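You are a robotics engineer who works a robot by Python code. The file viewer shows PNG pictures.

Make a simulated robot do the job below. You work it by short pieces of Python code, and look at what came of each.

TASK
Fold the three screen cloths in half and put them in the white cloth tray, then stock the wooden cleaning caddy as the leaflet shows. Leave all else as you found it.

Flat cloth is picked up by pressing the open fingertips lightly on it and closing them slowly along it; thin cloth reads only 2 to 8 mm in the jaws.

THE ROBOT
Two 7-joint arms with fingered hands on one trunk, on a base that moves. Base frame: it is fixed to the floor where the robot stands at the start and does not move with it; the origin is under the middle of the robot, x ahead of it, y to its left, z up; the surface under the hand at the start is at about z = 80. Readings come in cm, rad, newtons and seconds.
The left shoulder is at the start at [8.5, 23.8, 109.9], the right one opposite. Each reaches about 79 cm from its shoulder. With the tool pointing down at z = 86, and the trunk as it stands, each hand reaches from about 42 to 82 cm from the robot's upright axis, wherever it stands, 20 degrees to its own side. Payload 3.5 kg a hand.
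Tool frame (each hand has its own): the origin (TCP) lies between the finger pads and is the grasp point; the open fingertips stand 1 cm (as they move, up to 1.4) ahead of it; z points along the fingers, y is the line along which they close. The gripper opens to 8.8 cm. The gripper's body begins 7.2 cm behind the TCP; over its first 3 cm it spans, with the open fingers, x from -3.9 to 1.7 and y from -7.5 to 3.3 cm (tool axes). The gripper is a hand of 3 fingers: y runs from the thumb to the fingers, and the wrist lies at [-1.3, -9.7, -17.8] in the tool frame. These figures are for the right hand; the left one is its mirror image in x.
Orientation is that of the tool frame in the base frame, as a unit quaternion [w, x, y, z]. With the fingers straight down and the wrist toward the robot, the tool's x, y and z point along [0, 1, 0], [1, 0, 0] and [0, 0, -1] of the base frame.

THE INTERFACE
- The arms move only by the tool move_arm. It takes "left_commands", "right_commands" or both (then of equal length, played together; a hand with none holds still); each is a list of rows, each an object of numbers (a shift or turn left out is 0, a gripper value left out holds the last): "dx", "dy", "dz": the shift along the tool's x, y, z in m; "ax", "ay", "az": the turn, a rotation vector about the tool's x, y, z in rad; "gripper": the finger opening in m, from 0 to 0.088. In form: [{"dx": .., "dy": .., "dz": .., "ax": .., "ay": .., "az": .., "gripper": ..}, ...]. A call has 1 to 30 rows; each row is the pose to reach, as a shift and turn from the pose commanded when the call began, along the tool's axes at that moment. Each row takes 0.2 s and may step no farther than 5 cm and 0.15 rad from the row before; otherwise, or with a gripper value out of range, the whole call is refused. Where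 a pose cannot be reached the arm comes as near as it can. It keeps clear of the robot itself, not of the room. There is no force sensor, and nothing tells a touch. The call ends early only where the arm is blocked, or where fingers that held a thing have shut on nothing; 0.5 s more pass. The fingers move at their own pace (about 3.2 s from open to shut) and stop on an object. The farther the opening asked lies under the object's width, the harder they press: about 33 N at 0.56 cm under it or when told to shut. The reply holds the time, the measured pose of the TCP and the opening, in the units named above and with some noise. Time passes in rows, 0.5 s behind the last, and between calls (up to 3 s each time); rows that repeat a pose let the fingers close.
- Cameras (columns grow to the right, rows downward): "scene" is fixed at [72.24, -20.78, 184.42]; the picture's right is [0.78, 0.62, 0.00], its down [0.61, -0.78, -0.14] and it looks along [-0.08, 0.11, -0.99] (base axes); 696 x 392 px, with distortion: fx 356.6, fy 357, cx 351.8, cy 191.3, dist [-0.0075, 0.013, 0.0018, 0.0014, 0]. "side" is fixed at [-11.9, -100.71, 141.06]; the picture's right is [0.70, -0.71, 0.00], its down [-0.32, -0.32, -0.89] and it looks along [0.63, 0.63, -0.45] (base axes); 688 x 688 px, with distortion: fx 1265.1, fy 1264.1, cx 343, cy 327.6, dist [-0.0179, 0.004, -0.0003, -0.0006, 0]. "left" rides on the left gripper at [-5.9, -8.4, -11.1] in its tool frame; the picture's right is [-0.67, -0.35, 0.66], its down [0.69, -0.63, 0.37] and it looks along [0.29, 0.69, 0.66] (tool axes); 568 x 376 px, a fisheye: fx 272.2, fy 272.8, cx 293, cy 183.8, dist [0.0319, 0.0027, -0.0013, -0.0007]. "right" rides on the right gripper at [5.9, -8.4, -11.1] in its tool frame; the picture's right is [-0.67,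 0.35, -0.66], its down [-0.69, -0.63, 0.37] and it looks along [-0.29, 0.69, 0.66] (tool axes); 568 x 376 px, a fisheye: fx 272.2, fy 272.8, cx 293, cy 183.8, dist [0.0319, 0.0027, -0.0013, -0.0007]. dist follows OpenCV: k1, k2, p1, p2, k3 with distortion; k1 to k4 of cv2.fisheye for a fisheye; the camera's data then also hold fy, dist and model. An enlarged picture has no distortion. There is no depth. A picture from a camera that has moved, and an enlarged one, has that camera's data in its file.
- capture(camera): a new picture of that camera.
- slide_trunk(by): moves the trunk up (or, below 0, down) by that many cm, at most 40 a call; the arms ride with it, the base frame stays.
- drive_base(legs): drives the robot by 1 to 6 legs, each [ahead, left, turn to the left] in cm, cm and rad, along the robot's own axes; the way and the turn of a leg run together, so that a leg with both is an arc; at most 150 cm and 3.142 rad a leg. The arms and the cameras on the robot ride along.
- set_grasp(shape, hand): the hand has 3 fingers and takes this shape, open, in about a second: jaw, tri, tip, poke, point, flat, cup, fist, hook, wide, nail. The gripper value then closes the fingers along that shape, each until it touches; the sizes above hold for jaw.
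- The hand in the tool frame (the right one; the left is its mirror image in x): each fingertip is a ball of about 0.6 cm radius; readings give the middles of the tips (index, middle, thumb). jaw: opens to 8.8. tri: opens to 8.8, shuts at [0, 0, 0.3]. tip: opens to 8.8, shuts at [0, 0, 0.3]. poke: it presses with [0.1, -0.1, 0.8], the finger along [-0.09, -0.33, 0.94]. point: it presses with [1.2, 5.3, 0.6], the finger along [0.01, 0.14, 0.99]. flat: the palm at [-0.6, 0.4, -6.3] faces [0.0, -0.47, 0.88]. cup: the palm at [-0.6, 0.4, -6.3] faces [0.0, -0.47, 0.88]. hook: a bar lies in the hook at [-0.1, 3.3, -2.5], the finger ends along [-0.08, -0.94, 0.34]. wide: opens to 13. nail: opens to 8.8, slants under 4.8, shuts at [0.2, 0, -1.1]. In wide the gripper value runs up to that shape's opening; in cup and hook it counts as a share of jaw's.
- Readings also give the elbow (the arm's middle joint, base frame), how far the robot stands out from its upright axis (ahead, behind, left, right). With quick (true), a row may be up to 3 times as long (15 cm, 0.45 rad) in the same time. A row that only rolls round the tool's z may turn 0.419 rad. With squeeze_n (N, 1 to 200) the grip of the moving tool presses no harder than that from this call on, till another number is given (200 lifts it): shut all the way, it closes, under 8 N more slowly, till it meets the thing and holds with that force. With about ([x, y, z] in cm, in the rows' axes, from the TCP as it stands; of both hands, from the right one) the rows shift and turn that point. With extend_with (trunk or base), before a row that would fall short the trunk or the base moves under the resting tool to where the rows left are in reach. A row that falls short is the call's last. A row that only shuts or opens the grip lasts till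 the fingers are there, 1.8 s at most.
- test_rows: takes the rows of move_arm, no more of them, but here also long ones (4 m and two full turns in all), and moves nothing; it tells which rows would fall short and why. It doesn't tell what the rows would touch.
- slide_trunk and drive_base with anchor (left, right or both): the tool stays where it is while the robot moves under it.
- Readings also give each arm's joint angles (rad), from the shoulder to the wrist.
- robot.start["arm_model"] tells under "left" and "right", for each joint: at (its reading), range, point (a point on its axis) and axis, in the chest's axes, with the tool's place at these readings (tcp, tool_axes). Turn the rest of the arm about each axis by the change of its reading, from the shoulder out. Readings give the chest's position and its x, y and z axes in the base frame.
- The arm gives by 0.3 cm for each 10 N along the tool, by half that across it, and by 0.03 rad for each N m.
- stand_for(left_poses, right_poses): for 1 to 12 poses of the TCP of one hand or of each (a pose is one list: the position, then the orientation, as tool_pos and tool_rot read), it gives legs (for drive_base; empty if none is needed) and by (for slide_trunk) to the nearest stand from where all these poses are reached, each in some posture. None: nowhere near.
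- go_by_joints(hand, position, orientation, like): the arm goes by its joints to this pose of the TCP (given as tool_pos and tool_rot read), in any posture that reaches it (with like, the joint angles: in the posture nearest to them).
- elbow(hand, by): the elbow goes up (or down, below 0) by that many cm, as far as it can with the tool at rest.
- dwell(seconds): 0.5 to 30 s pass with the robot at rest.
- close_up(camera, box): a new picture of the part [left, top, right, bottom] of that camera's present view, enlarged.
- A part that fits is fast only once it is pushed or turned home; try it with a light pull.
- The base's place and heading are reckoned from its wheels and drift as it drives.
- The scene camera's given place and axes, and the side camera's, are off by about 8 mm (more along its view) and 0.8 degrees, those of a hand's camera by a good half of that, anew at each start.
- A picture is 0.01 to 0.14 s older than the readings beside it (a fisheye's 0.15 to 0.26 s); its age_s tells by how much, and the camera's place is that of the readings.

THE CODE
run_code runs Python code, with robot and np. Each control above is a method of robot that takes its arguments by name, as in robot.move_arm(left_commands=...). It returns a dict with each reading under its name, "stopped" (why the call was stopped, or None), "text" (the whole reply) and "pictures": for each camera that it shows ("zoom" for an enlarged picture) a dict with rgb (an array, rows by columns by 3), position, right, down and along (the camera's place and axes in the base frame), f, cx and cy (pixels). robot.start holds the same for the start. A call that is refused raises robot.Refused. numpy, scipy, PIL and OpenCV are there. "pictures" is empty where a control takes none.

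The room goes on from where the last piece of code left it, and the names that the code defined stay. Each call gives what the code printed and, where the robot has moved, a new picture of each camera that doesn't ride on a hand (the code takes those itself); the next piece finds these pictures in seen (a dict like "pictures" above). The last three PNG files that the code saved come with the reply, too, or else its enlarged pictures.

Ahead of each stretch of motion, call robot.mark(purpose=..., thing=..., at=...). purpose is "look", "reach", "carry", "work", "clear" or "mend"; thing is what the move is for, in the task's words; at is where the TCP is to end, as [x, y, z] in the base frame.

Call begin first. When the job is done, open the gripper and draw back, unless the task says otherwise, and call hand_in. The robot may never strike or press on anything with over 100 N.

Request:
begin()

```text
The code runs in /workdir/runs/start0.
time_s: 0.0
left_tool_pos: [46.96, 30.51, 90.68]
left_tool_rot: [0.001, 0.708, 0.706, 0.001]
left_finger_gap: 8.77
left_shape: jaw
left_fingertips: [[-0.49, 4.95, 0.08], [0.87, 5.01, 0.27], [0.03, -4.92, 0.18]]
left_joint angles: [0.911, -0.243, 0.782, 2.293, 0.965, -2.834, 0.553]
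left_elbow: [27.0, 15.0, 87.6]
right_tool_pos: [45.85, -9.08, 100.12]
right_tool_rot: [-0.001, 0.708, 0.706, -0.001]
right_finger_gap: 8.77
right_shape: jaw
right_fingertips: [[0.52, 4.9, 0.16], [-0.88, 5.02, 0.25], [-0.02, -4.99, 0.07]]
right_joint angles: [2.22, 1.079, -1.707, 2.26, -2.297, 1.491, -1.836]
right_elbow: [31.3, -37.3, 127.0]
trunk travel left (down, up): [-18.1, 27.4]
robot x, y, heading: [0.26, 0.15, 0.005]
stands out: [53.0, 23.0, 38.0, 44.0]
chest position: [3.32, -0.02, 110.13]
chest axes: [[0.9798, 0.0, -0.1999], [0.0, 1.0, 0.0002], [0.1999, -0.0002, 0.9798]]
at 0 s; pictures: scene, side
```

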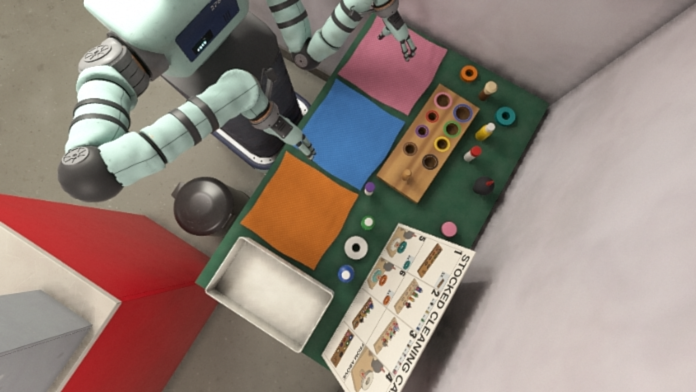

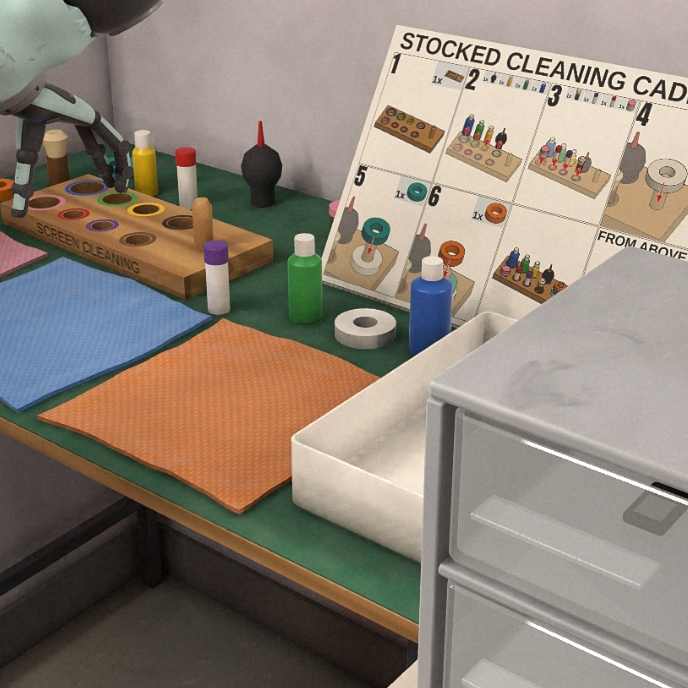

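```python
print(robot.start.keys())
import json
for k,v in robot.start.items():
    if k not in('pictures','text'): print(k, v)
for c,p in robot.start['pictures'].items():
    print(c,{k:v for k,v in p.items() if k!='rgb'})
from PIL import Image
def save(p,name,scale=1):
    im=Image.fromarray(np.asarray(p['rgb']).astype('uint8'))
    if scale!=1: im=im.resize((int(im.width*scale),int(im.height*scale)),Image.LANCZOS)
    im.save(name)
r=robot.close_up(camera='side',box=[320,10,688,378]); save(r['pictures']['zoom'],'a.png'); print(r['pictures']['zoom']['rgb'].shape)
r=robot.close_up(camera='scene',box=[310,210,492,392]); save(r['pictures']['zoom'],'b.png'); print(r['pictures']['zoom']['rgb'].shape)
r=robot.close_up(camera='scene',box=[350,50,550,250]); save(r['pictures']['zoom'],'c.png')
print({k:v for k,v in r['pictures']['zoom'].items() if k!='rgb'})
```

```text
dict_keys(['stopped', 'text', 'time_s', 'left_tool_pos', 'left_tool_rot', 'left_finger_gap', 'left_shape', 'left_fingertips', 'left_joint angles', 'left_elbow', 'right_tool_pos', 'right_tool_rot', 'right_finger_gap', 'right_shape', 'right_fingertips', 'right_joint angles', 'right_elbow', 'trunk travel left (down, up)', 'robot x, y, heading', 'stands out', 'chest position', 'chest axes', 'pictures', 'arm_model'])
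stopped None
time_s 0.0
left_tool_pos [46.96, 30.51, 90.68]
left_tool_rot [0.001, 0.708, 0.706, 0.001]
left_finger_gap 8.77
left_shape jaw
left_fingertips [[-0.49, 4.95, 0.08], [0.87, 5.01, 0.27], [0.03, -4.92, 0.18]]
left_joint angles [0.911, -0.243, 0.782, 2.293, 0.965, -2.834, 0.553]
left_elbow [27.0, 15.0, 87.6]
right_tool_pos [45.85, -9.08, 100.12]
right_tool_rot [-0.001, 0.708, 0.706, -0.001]
right_finger_gap 8.77
right_shape jaw
right_fingertips [[0.52, 4.9, 0.16], [-0.88, 5.02, 0.25], [-0.02, -4.99, 0.07]]
right_joint angles [2.22, 1.079, -1.707, 2.26, -2.297, 1.491, -1.836]
right_elbow [31.3, -37.3, 127.0]
trunk travel left (down, up) [-18.1, 27.4]
robot x, y, heading [0.26, 0.15, 0.005]
stands out [53.0, 23.0, 38.0, 44.0]
chest position [3.32, -0.02, 110.13]
chest axes [[0.9798, 0.0, -0.1999], [0.0, 1.0, 0.0002], [0.1999, -0.0002, 0.9798]]
arm_model {'left': {'at': [0.91141, -0.24225, 0.78278, 2.29301, 0.96429, -2.83389, 0.55397], 'range': [[-1.15192, 2.96706], [-0.40143, 2.56563], [-2.56563, 2.56563], [0.03491, 2.51327], [-2.86234, 2.86234], [-2.86234, 2.86234], [-3.00197, 3.00197]], 'point': [[3.6, 17.32, 0.06], [5.17, 23.83, 0.8], [11.31, 20.78, -5.08], [27.7, 15.03, -17.36], [31.39, 20.53, -10.42], [33.16, 31.84, 5.29], [37.3, 31.83, 1.67]], 'axis': [[0.001, -0.9554, -0.2954], [0.6101, -0.2335, 0.7572], [-0.6792, 0.338, 0.6515], [0.1409, -0.811, 0.5678], [-0.0914, -0.5817, -0.8083], [-0.6776, -0.7353, -0.013], [-0.7525, 0.0016, 0.6586]], 'slides': [False, False, False, False, False, False, False], 'tcp': [46.28, 30.54, -10.13], 'tool_axes': [[0.0016, 1.0, -0.0005], [0.9788, -0.0015, 0.2046], [0.2046, -0.0008, -0.9788]]}, 'right': {'at': [2.22006, 1.07914, -1.70746, 2.2609, -2.29685, 1.49034, -1.83574], 'range': [[-1.15192, 2.96706], [-0.40143, 2.56563], [-2.56563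, 2.56563], [0.03491, 2.51327], [-2.86234, 2.86234], [-2.86234, 2.86234], [-3.00197, 3.00197]], 'point': [[3.6, -17.28, 0.07], [5.17, -23.08, 3.13], [10.27, -27.99, 8.73], [24.01, -37.25, 22.08], [27.64, -28.48, 20.67], [30.2, -10.27, 14.37], [34.32, -10.28, 10.74]], 'axis': [[-0.0011, -0.9553, 0.2957], [0.6073, -0.2355, -0.7588], [0.5645, -0.5441, 0.6207], [-0.5255, 0.343, 0.7786], [0.1314, 0.9369, -0.324], [-0.1764, 0.2274, -0.9577], [0.7503, -0.0025, -0.6611]], 'slides': [False, False, False, False, False, False, False], 'tcp': [43.27, -9.05, -1.09], 'tool_axes': [[0.0034, 1.0, 0.0], [0.9795, -0.0033, 0.2014], [0.2014, -0.0006, -0.9795]]}}
scene {'position': array([ 72.24, -20.78, 184.42]), 'right': array([0.784 , 0.6208, 0.    ]), 'down': array([ 0.615 , -0.7767, -0.1359]), 'along': array([-0.0844,  0.1065, -0.9907]), 'f': 356.6, 'cx': 351.8, 'cy': 191.3, 'fy': 357.0, 'dist': array([-0.0075,  0.013 ,  0.0018,  0.0014,  0.    ]), 'model': 'radial', 'age_s': 0.088}
right {'position': array([ 37.45,  -3.22, 111.21]), 'right': array([ 0.3482, -0.6698,  0.6558]), 'down': array([-0.6317, -0.6846, -0.3638]), 'along': array([ 0.6926, -0.2876, -0.6615]), 'f': 272.2, 'cx': 293.0, 'cy': 183.8, 'fy': 272.8, 'dist': array([ 0.0319,  0.0027, -0.0013, -0.0007]), 'model': 'fisheye', 'age_s': 0.205}
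left {'position': array([ 38.44,  24.58, 101.69]), 'right': array([-0.3478, -0.6707, -0.6551]), 'down': array([-0.6287,  0.6852, -0.3678]), 'along': array([ 0.6956,  0.284 , -0.6601]), 'f': 272.2, 'cx': 293.0, 'cy': 183.8, 'fy': 272.8, 'dist': array([ 0.0319,  0.0027, -0.0013, -0.0007]), 'model': 'fisheye', 'age_s': 0.229}
side {'position': array([ -11.9 , -100.71,  141.06]), 'right': array([ 0.7044, -0.7099,  0.    ]), 'down': array([-0.3211, -0.3186, -0.8919]), 'along': array([ 0.6331,  0.6282, -0.4523]), 'f': 1265.1, 'cx': 343.0, 'cy': 327.6, 'fy': 1264.1, 'dist': array([-0.0179,  0.004 , -0.0003, -0.0006,  0.    ]), 'model': 'radial', 'age_s': 0.066}
(688, 688, 3)
(390, 696, 3)
{'position': array([ 72.24, -20.78, 184.42]), 'right': array([0.784 , 0.6208, 0.    ]), 'down': array([ 0.615 , -0.7767, -0.1359]), 'along': array([-0.0844,  0.1065, -0.9907]), 'f': 694.0, 'cx': 157.0, 'cy': 275.4, 'age_s': 0.088}
at 0 s; pictures: a.png, b.png, c.png
```

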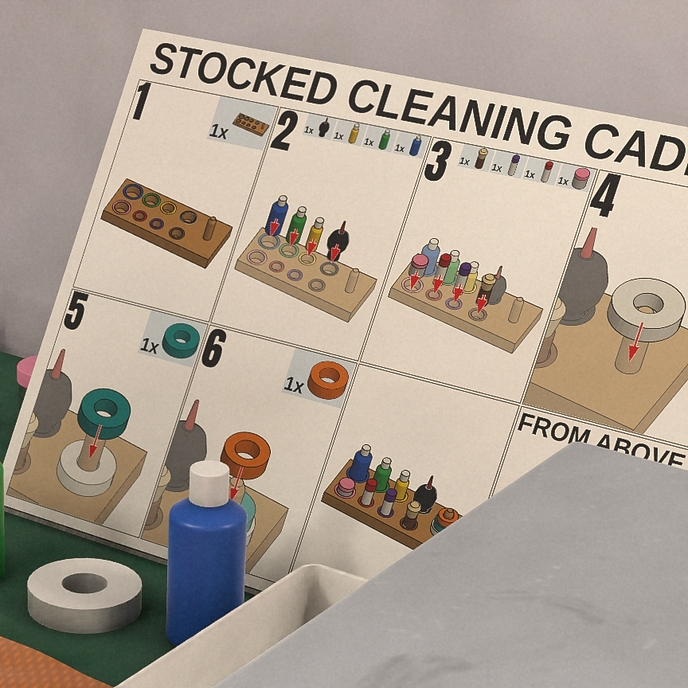

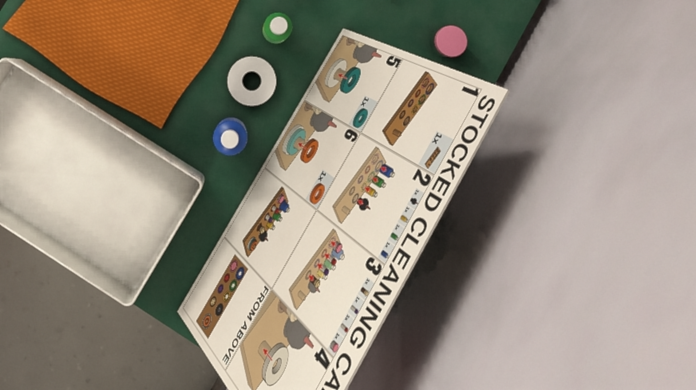

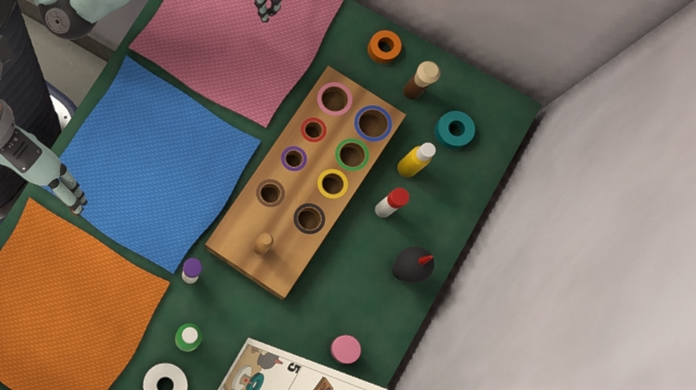

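```python
r=robot.close_up(camera='side',box=[435,60,555,200]); save(r['pictures']['zoom'],'a.png')
r=robot.close_up(camera='side',box=[520,80,640,215]); save(r['pictures']['zoom'],'b.png')
r=robot.close_up(camera='scene',box=[320,320,400,385]); save(r['pictures']['zoom'],'c.png',1.5)
```

```text
at 0 s; pictures: a.png, b.png, c.png
```

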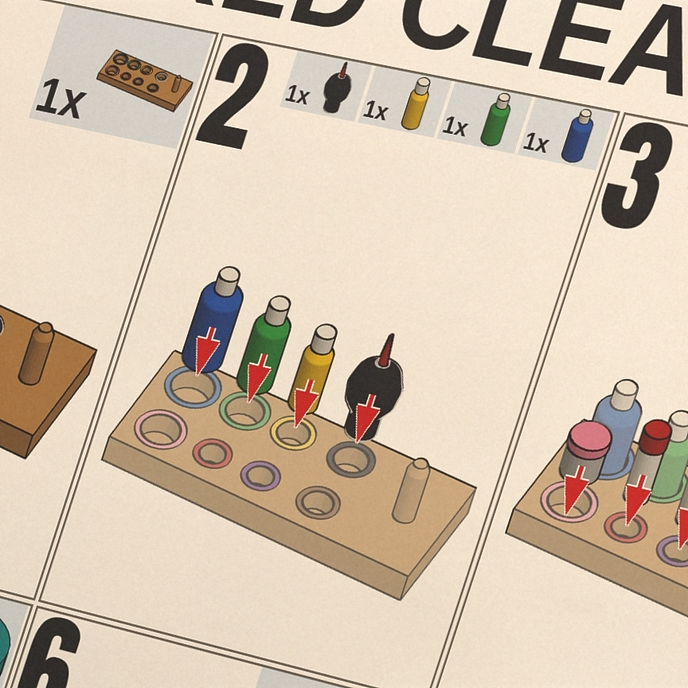

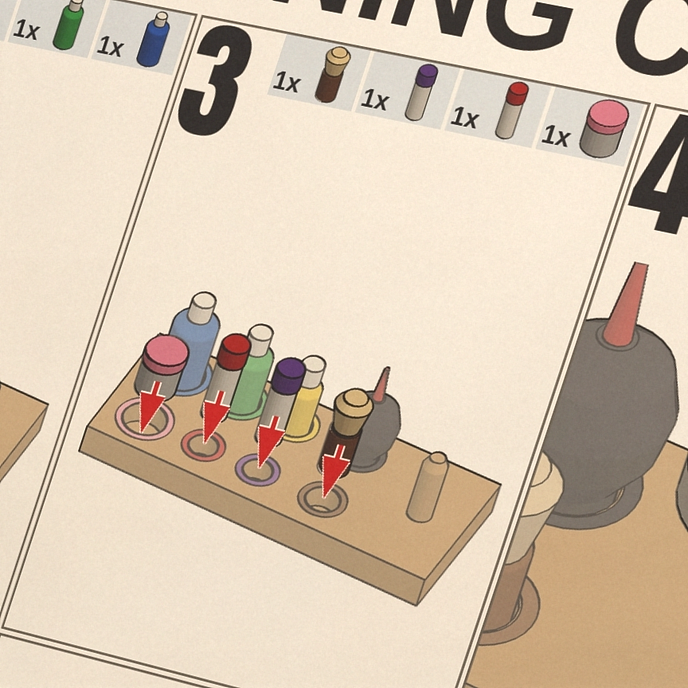

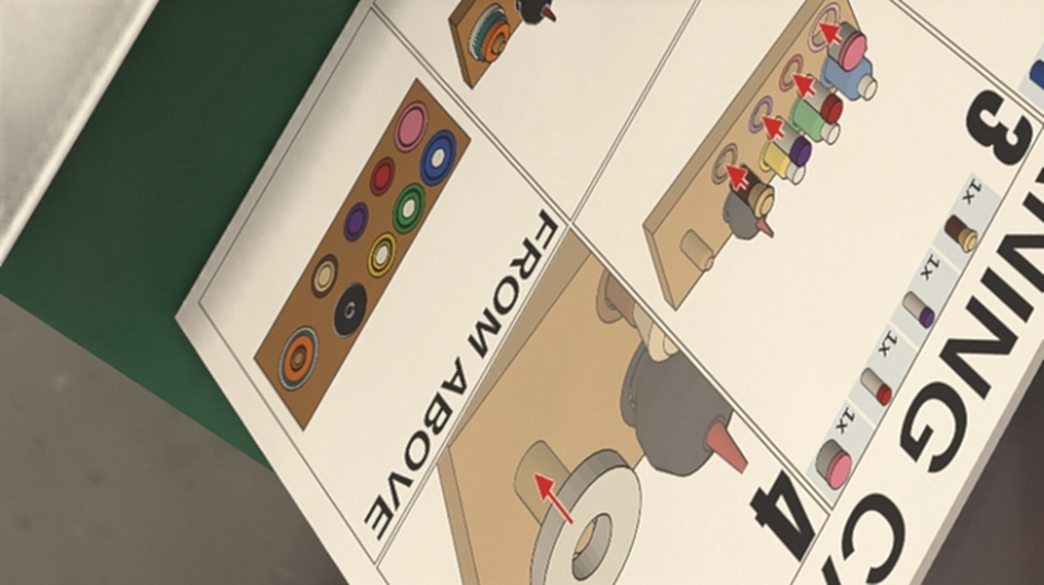

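```python
r=robot.capture(camera='left'); save(r['pictures']['left'],'a.png',2); L0=r['pictures']['left']
r=robot.capture(camera='right'); save(r['pictures']['right'],'b.png',2); R0=r['pictures']['right']
r=robot.close_up(camera='side',box=[0,90,344,380]); save(r['pictures']['zoom'],'c.png',1.5)
```

```text
at 0 s; pictures: a.png, b.png, c.png
```

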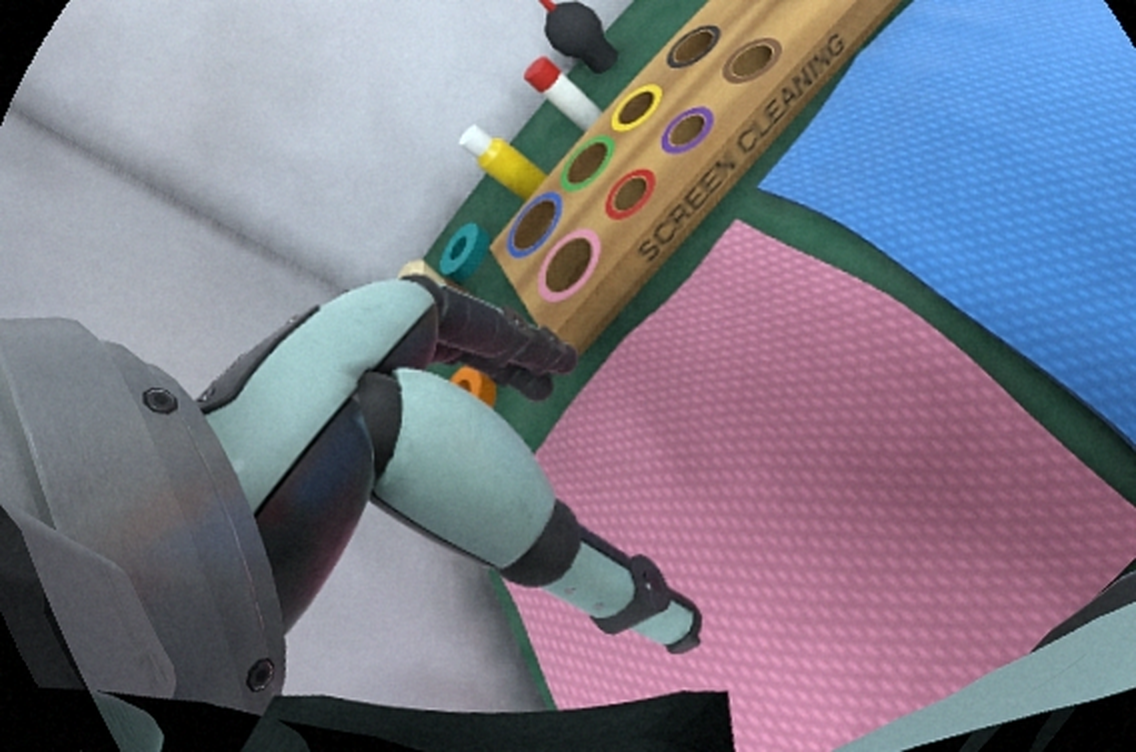

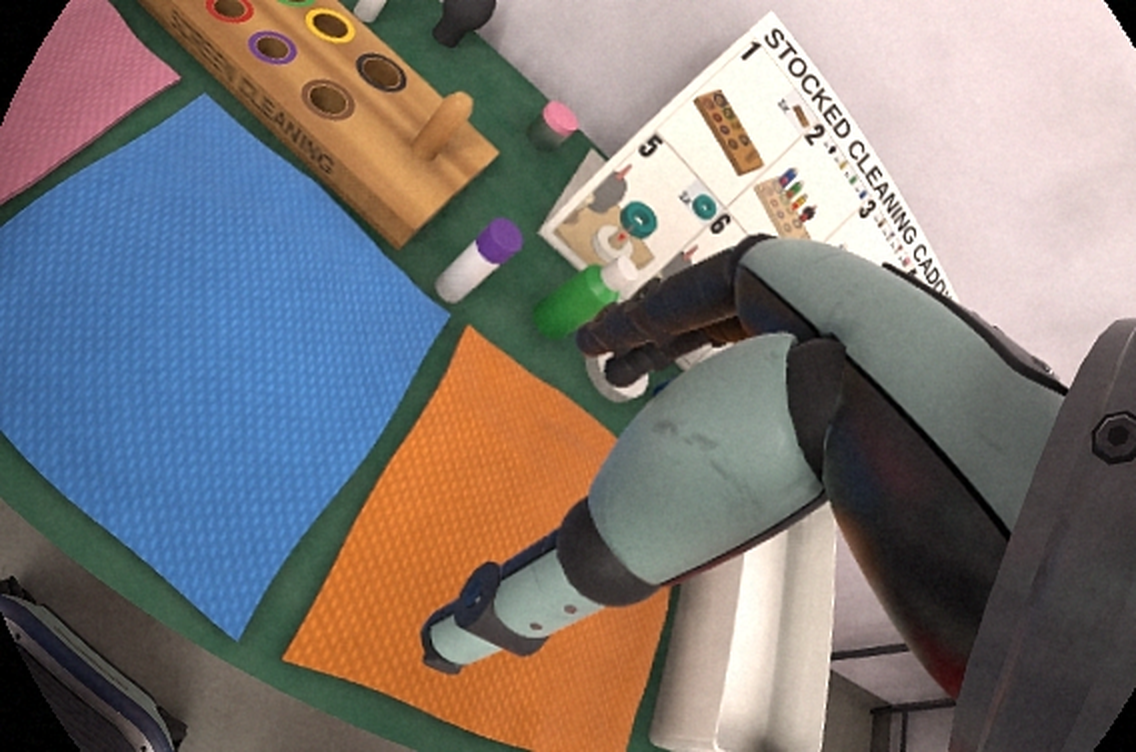

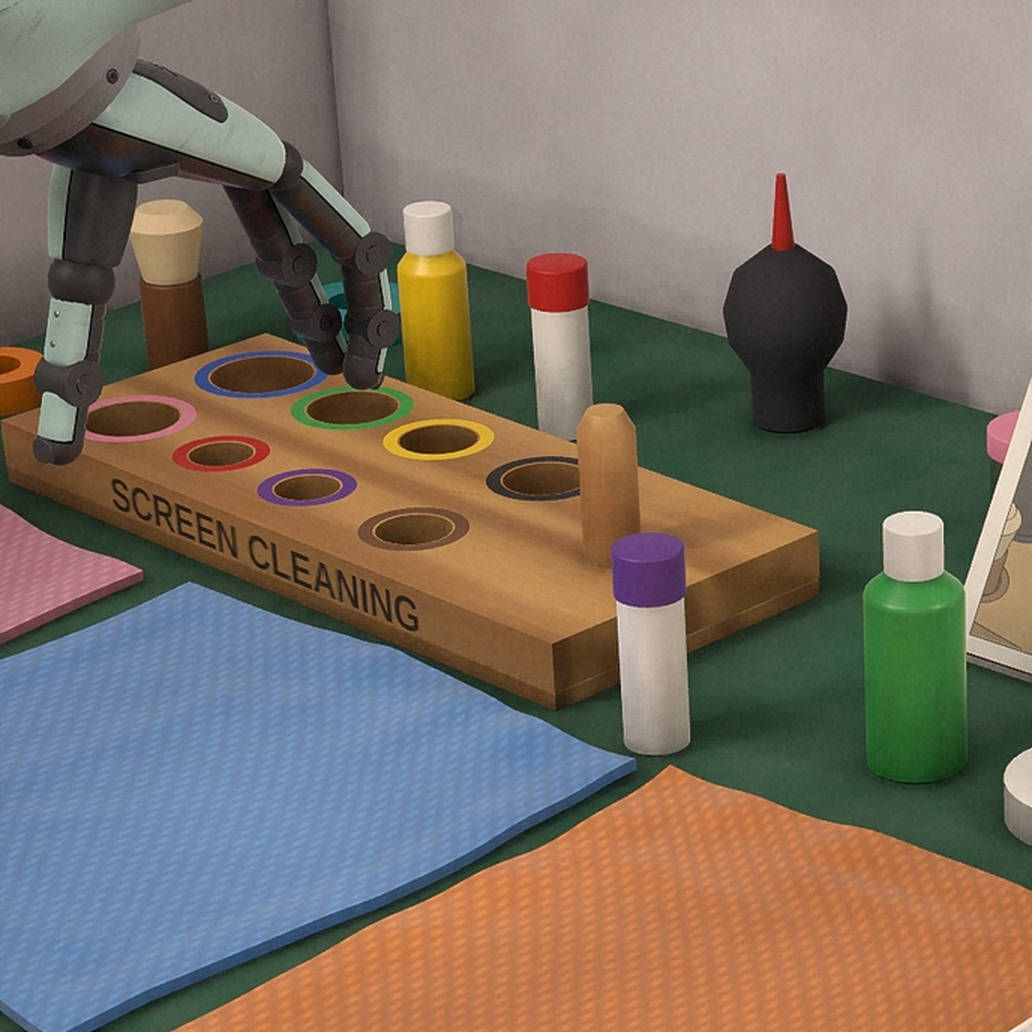

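```python
import cv2
from scipy.spatial.transform import Rotation as Rot
from scipy.optimize import least_squares
from PIL import ImageDraw
def camR(p): 
    R=np.array([p['right'],p['down'],p['along']],float)
    U,_,Vt=np.linalg.svd(R); return U@Vt
def proj(p,P):
    P=np.atleast_2d(np.array(P,float)); X=(P-np.array(p['position']))@camR(p).T
    f=p['f']; fy=p.get('fy',f); m=p.get('model'); d=p.get('dist')
    if m=='fisheye':
        r=np.hypot(X[:,0],X[:,1]); th=np.arctan2(r,X[:,2])
        td=th*(1+d[0]*th**2+d[1]*th**4+d[2]*th**6+d[3]*th**8)
        s=td/np.maximum(r,1e-9); x=X[:,0]*s; y=X[:,1]*s
    else:
        x=X[:,0]/X[:,2]; y=X[:,1]/X[:,2]
        if m=='radial':
            r2=x*x+y*y; k=1+d[0]*r2+d[1]*r2**2+d[4]*r2**3
            x,y=x*k+2*d[2]*x*y+d[3]*(r2+2*x*x), y*k+d[2]*(r2+2*y*y)+2*d[3]*x*y
    return np.stack([f*x+p['cx'],fy*y+p['cy']],1)
def ray(p,uv):
    f=p['f']; fy=p.get('fy',f); m=p.get('model'); d=p.get('dist')
    x=(uv[0]-p['cx'])/f; y=(uv[1]-p['cy'])/fy
    if m=='fisheye':
        td=np.hypot(x,y); th=td
        for _ in range(30): th=td/(1+d[0]*th**2+d[1]*th**4+d[2]*th**6+d[3]*th**8)
        v=np.array([x/td*np.sin(th),y/td*np.sin(th),np.cos(th)])
    else:
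        if m=='radial':
            x0,y0=x,y
            for _ in range(20):
                r2=x*x+y*y; k=1+d[0]*r2+d[1]*r2**2+d[4]*r2**3
                x,y=(x0-2*d[2]*x*y-d[3]*(r2+2*x*x))/k,(y0-d[2]*(r2+2*y*y)-2*d[3]*x*y)/k
        v=np.array([x,y,1.]); v/=np.linalg.norm(v)
    return camR(p).T@v
def onz(p,uv,z):
    v=ray(p,uv); o=np.array(p['position']); return o+v*(z-o[2])/v[2]
def tri(obs):
    A=np.zeros((3,3)); b=np.zeros(3)
    for p,uv in obs:
        v=ray(p,uv); M=np.eye(3)-np.outer(v,v); A+=M; b+=M@np.array(p['position'])
    X=np.linalg.solve(A,b)
    return X,[np.linalg.norm(np.cross(X-np.array(p['position']),ray(p,uv))) for p,uv in obs]
def topview(p,z,xr,yr,s=10,grid=5,name=None):
    # picture: up = +x, left = +y
    W=int((yr[1]-yr[0])*s); H=int((xr[1]-xr[0])*s)
    yy,xx=np.meshgrid(yr[1]-(np.arange(W))/s, xr[1]-(np.arange(H))/s)
    P=np.stack([xx.ravel(),yy.ravel(),np.full(xx.size,z)],1)
    uv=proj(p,P).astype('float32')
    back=((P-np.array(p['position']))@camR(p)[2])<0.1
    uv[back]=-10
    im=cv2.remap(np.asarray(p['rgb']).astype('uint8'),uv[:,0].reshape(H,W),uv[:,1].reshape(H,W),cv2.INTER_CUBIC)
    raw=im.copy()
    im=Image.fromarray(im); d=ImageDraw.Draw(im,'RGBA')
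    if grid:
        for x in np.arange(np.ceil(xr[0]/grid)*grid,xr[1],grid):
            d.line([(0,(xr[1]-x)*s),(W,(xr[1]-x)*s)],fill=(255,255,255,70)); d.text((2,(xr[1]-x)*s),'%g'%x,fill=(255,255,0,255))
        for y in np.arange(np.ceil(yr[0]/grid)*grid,yr[1],grid):
            d.line([((yr[1]-y)*s,0),((yr[1]-y)*s,H)],fill=(255,255,255,70)); d.text(((yr[1]-y)*s+2,2),'%g'%y,fill=(255,255,0,255))
    if name: im.save(name)
    return raw
S0=robot.start['pictures']['scene']; D0=robot.start['pictures']['side']
r=robot.close_up(camera='scene',box=[170,0,570,392]); Z=r['pictures']['zoom']; print(Z['rgb'].shape)
topview(S0,80,[20,100],[-70,55],s=11,name='a.png')
topview(D0,80,[20,100],[-70,55],s=11,name='b.png')
topview(R0,80,[20,100],[-70,55],s=11,name='c.png')
```

```text
(390, 696, 3)
at 0 s; pictures: a.png, b.png, c.png
```

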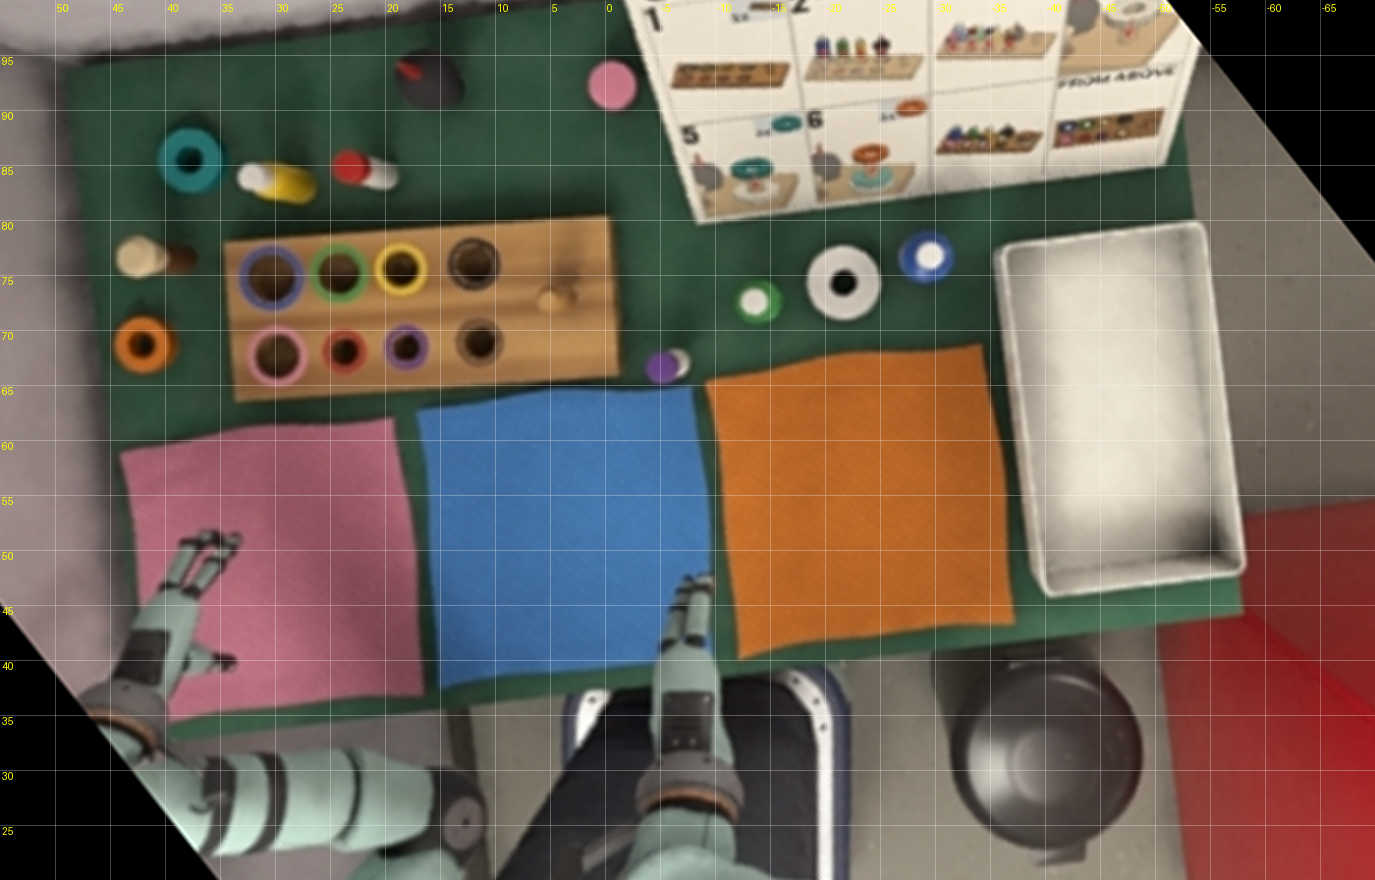

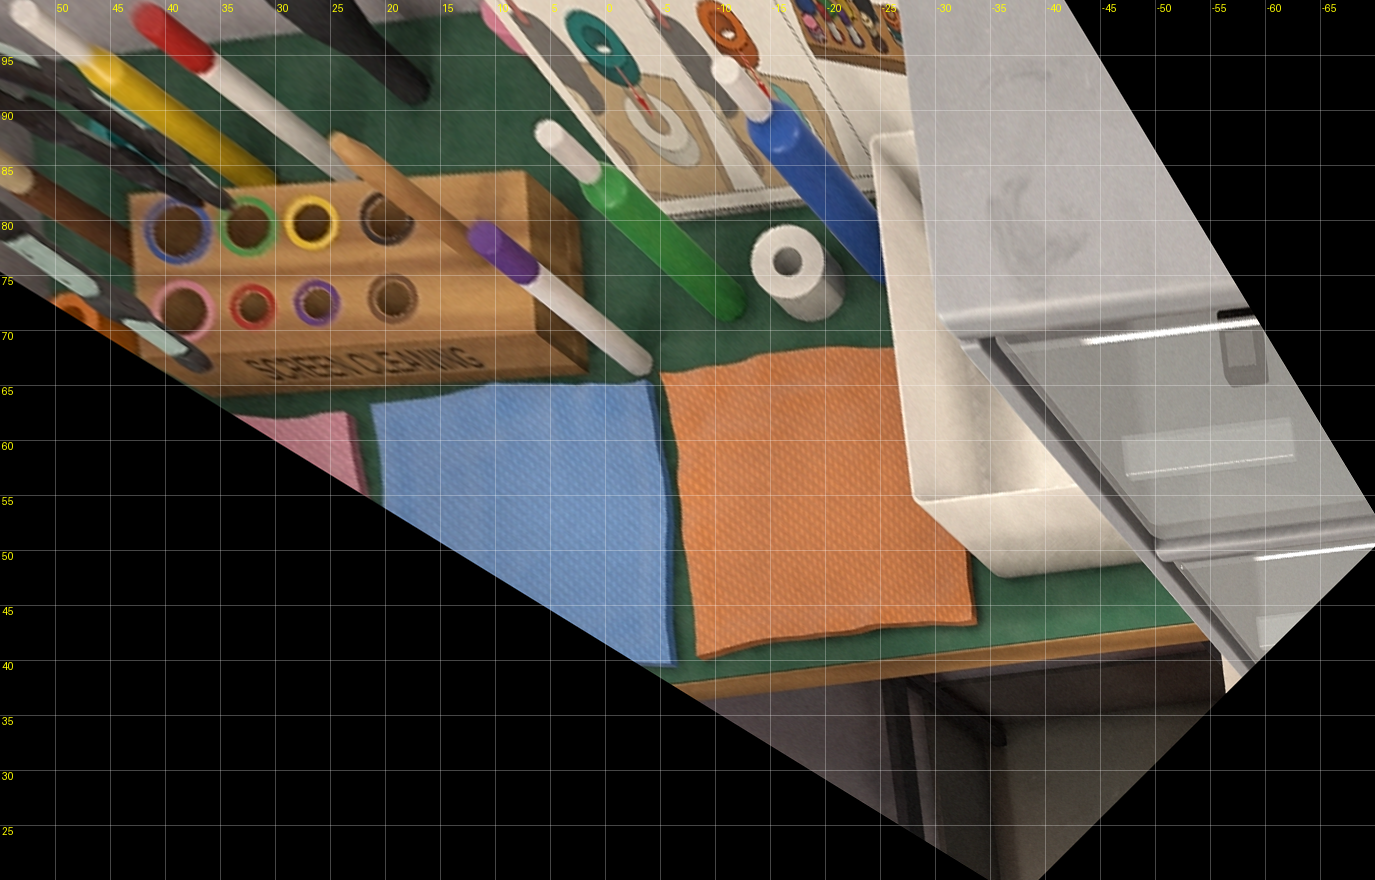

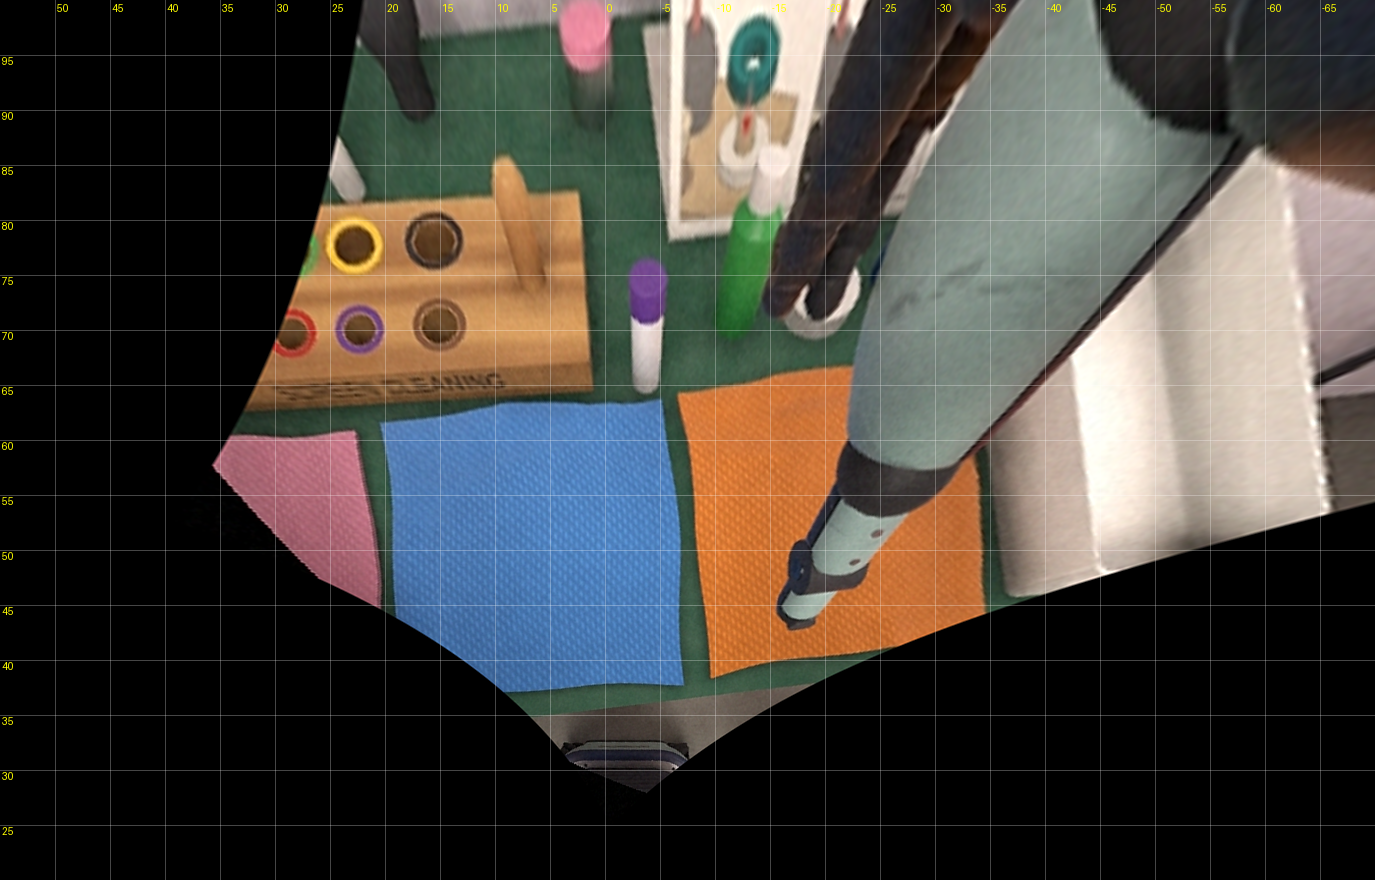

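```python
def zooms(cam,box,nx,ny,ov=4):
    out=[]
    l,t,r_,b=box
    for i in range(nx):
        for j in range(ny):
            bx=[l+(r_-l)*i/nx-ov,t+(b-t)*j/ny-ov,l+(r_-l)*(i+1)/nx+ov,t+(b-t)*(j+1)/ny+ov]
            W,H={'scene':(696,392),'side':(688,688)}.get(cam,(568,376))
            bx=[int(max(0,bx[0])),int(max(0,bx[1])),int(min(W,bx[2])),int(min(H,bx[3]))]
            p=robot.close_up(camera=cam,box=bx)['pictures']['zoom']; p['cam']=cam; out.append(p)
    return out
def render(pics,P,H,W):
    out=np.zeros((H,W,3),'uint8'); best=np.full((H,W),-1e9)
    for p in pics:
        uv=proj(p,P).astype('float32'); h,w=p['rgb'].shape[:2]
        back=((P-np.array(p['position']))@camR(p)[2])<0.1
        uv[back]=-100
        m=np.minimum(np.minimum(uv[:,0],w-1-uv[:,0]),np.minimum(uv[:,1],h-1-uv[:,1])).reshape(H,W)
        im=cv2.remap(np.asarray(p['rgb']).astype('uint8'),uv[:,0].reshape(H,W),uv[:,1].reshape(H,W),cv2.INTER_CUBIC)
        k=(m>best)&(m>0); out[k]=im[k]; best[k]=m[k]
    return out
def topv(pics,z,xr,yr,s=10,grid=5,name=None,marks=None):
    if isinstance(pics,dict): pics=[pics]
    W=int((yr[1]-yr[0])*s); H=int((xr[1]-xr[0])*s)
    yy,xx=np.meshgrid(yr[1]-(np.arange(W))/s, xr[1]-(np.arange(H))/s)
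    P=np.stack([xx.ravel(),yy.ravel(),np.full(xx.size,z)],1)
    raw=render(pics,P,H,W)
    im=Image.fromarray(raw.copy()); d=ImageDraw.Draw(im,'RGBA')
    if grid:
        for x in np.arange(np.ceil(xr[0]/grid)*grid,xr[1],grid):
            d.line([(0,(xr[1]-x)*s),(W,(xr[1]-x)*s)],fill=(255,255,255,60)); d.text((2,(xr[1]-x)*s),'%g'%x,fill=(255,255,0,255))
        for y in np.arange(np.ceil(yr[0]/grid)*grid,yr[1],grid):
            d.line([((yr[1]-y)*s,0),((yr[1]-y)*s,H)],fill=(255,255,255,60)); d.text(((yr[1]-y)*s+2,2),'%g'%y,fill=(255,255,0,255))
    for m in (marks or []):
        u,v=(yr[1]-m[1])*s,(xr[1]-m[0])*s
        d.line([(u-5,v),(u+5,v)],fill=(255,0,0,255)); d.line([(u,v-5),(u,v+5)],fill=(255,0,0,255))
        if len(m)>2: d.ellipse([u-m[2]*s,v-m[2]*s,u+m[2]*s,v+m[2]*s],outline=(255,0,0,255))
    if name: im.save(name)
    return raw
import time
t=time.time()
ZS=zooms('scene',[190,0,560,370],3,5); print(time.time()-t)
ZD=zooms('side',[0,90,540,540],3,3); print(time.time()-t)
topv(ZS,80,[30,100],[-5,52],s=20,name='a.png',grid=0)
topv(ZS,80,[30,100],[-60,0],s=20,name='b.png',grid=0)
```

```text
4.578110694885254
9.13622784614563
at 0 s; pictures: a.png, b.png
```

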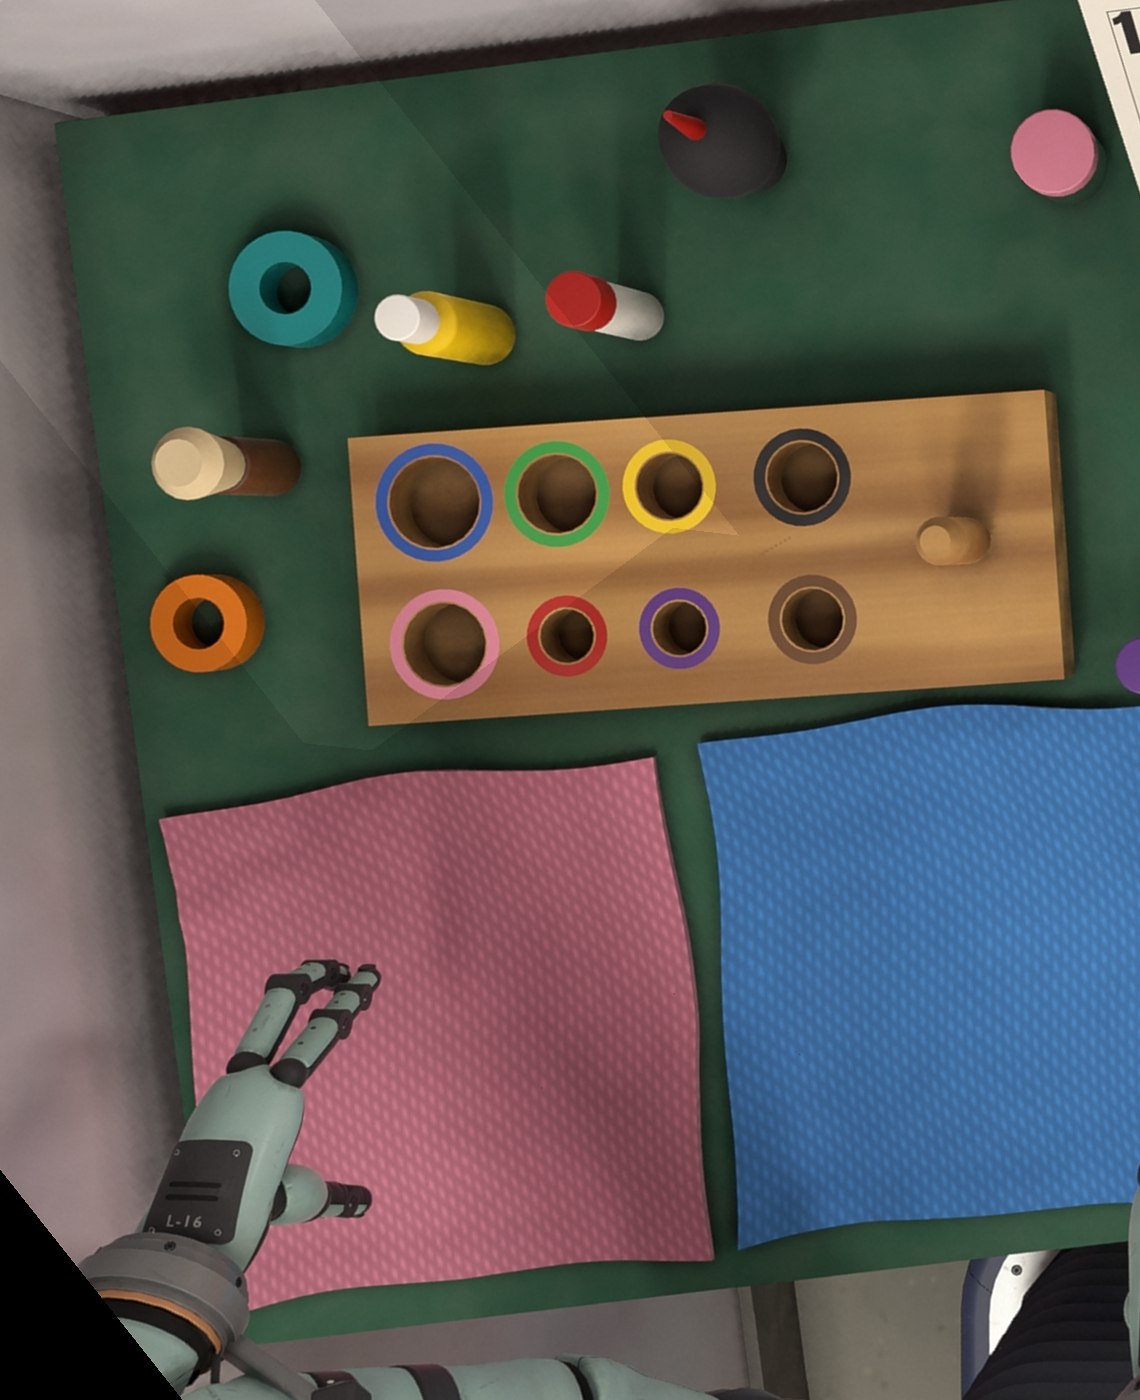

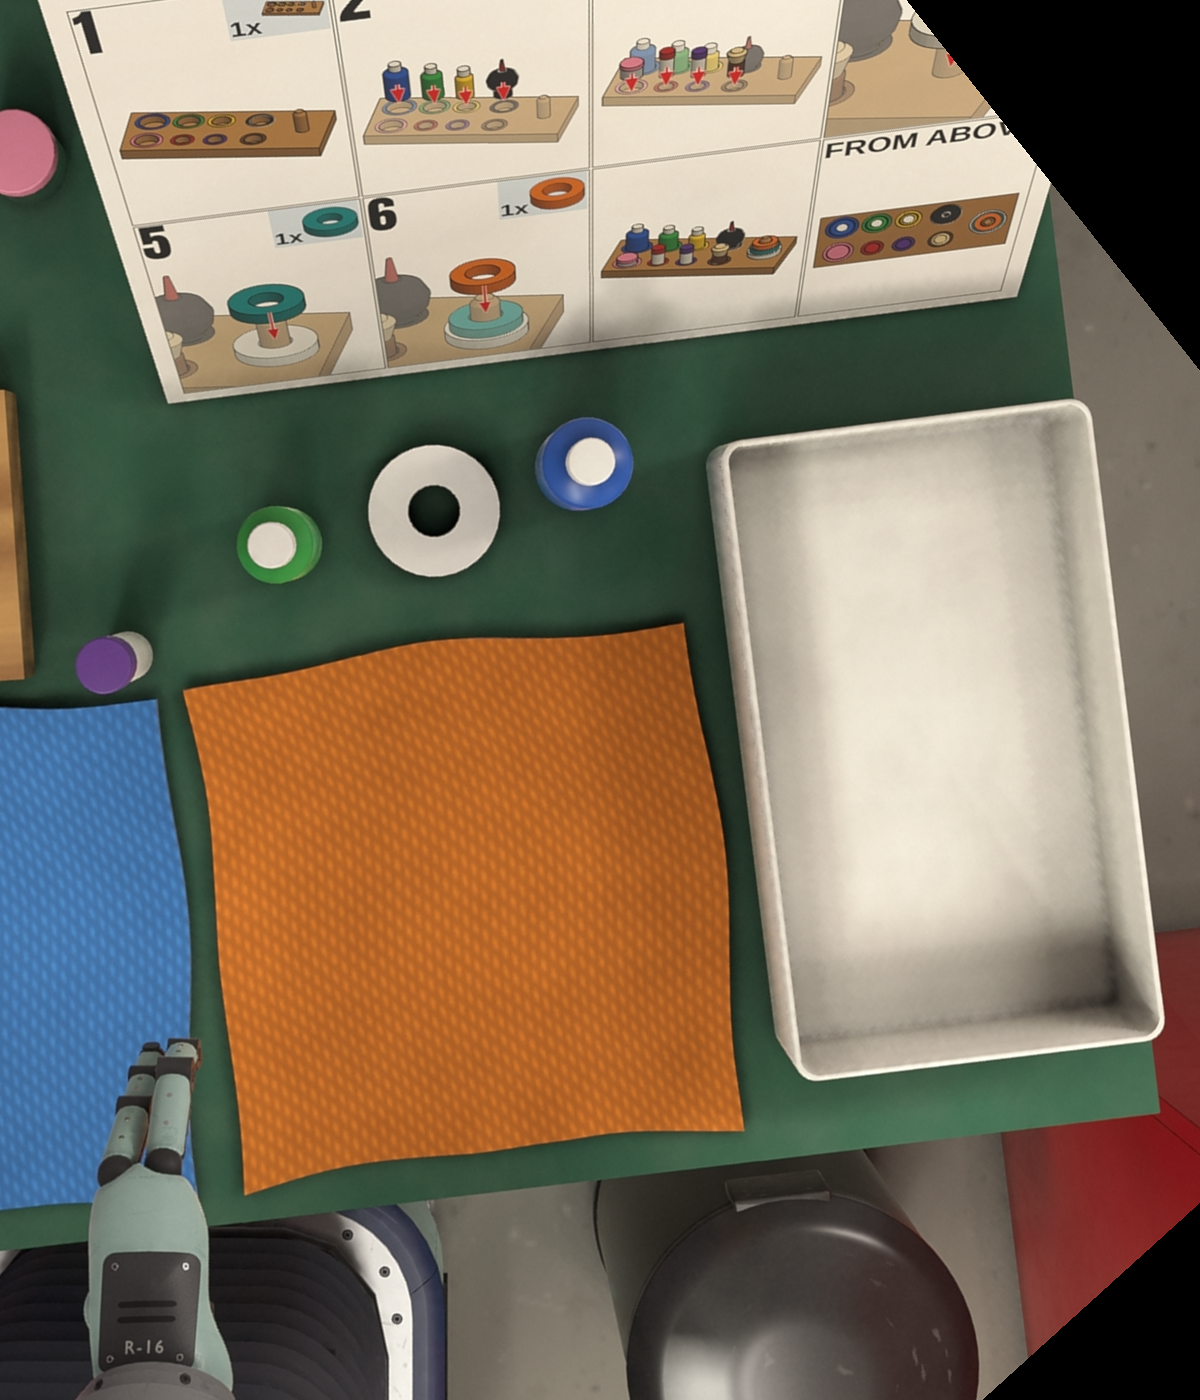

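```python
ZL=zooms('left',[180,0,568,376],3,3)
ZR=zooms('right',[0,0,400,376],3,3)
print({k:v for k,v in ZL[0].items() if k!='rgb'})
topv(ZL,80,[30,100],[-5,52],s=20,name='a.png',grid=0)
topv(ZR,80,[30,100],[-22,35],s=20,name='b.png',grid=0)
topv(ZD,80,[35,100],[-35,45],s=18,name='c.png',grid=0)
```

```text
{'position': array([ 38.44,  24.58, 101.69]), 'right': array([-0.3478, -0.6707, -0.6551]), 'down': array([-0.6287,  0.6852, -0.3678]), 'along': array([ 0.6956,  0.284 , -0.6601]), 'f': 893.1, 'cx': 484.8, 'cy': 749.8, 'age_s': 0.229, 'cam': 'left'}
at 0 s; pictures: a.png, b.png, c.png
```

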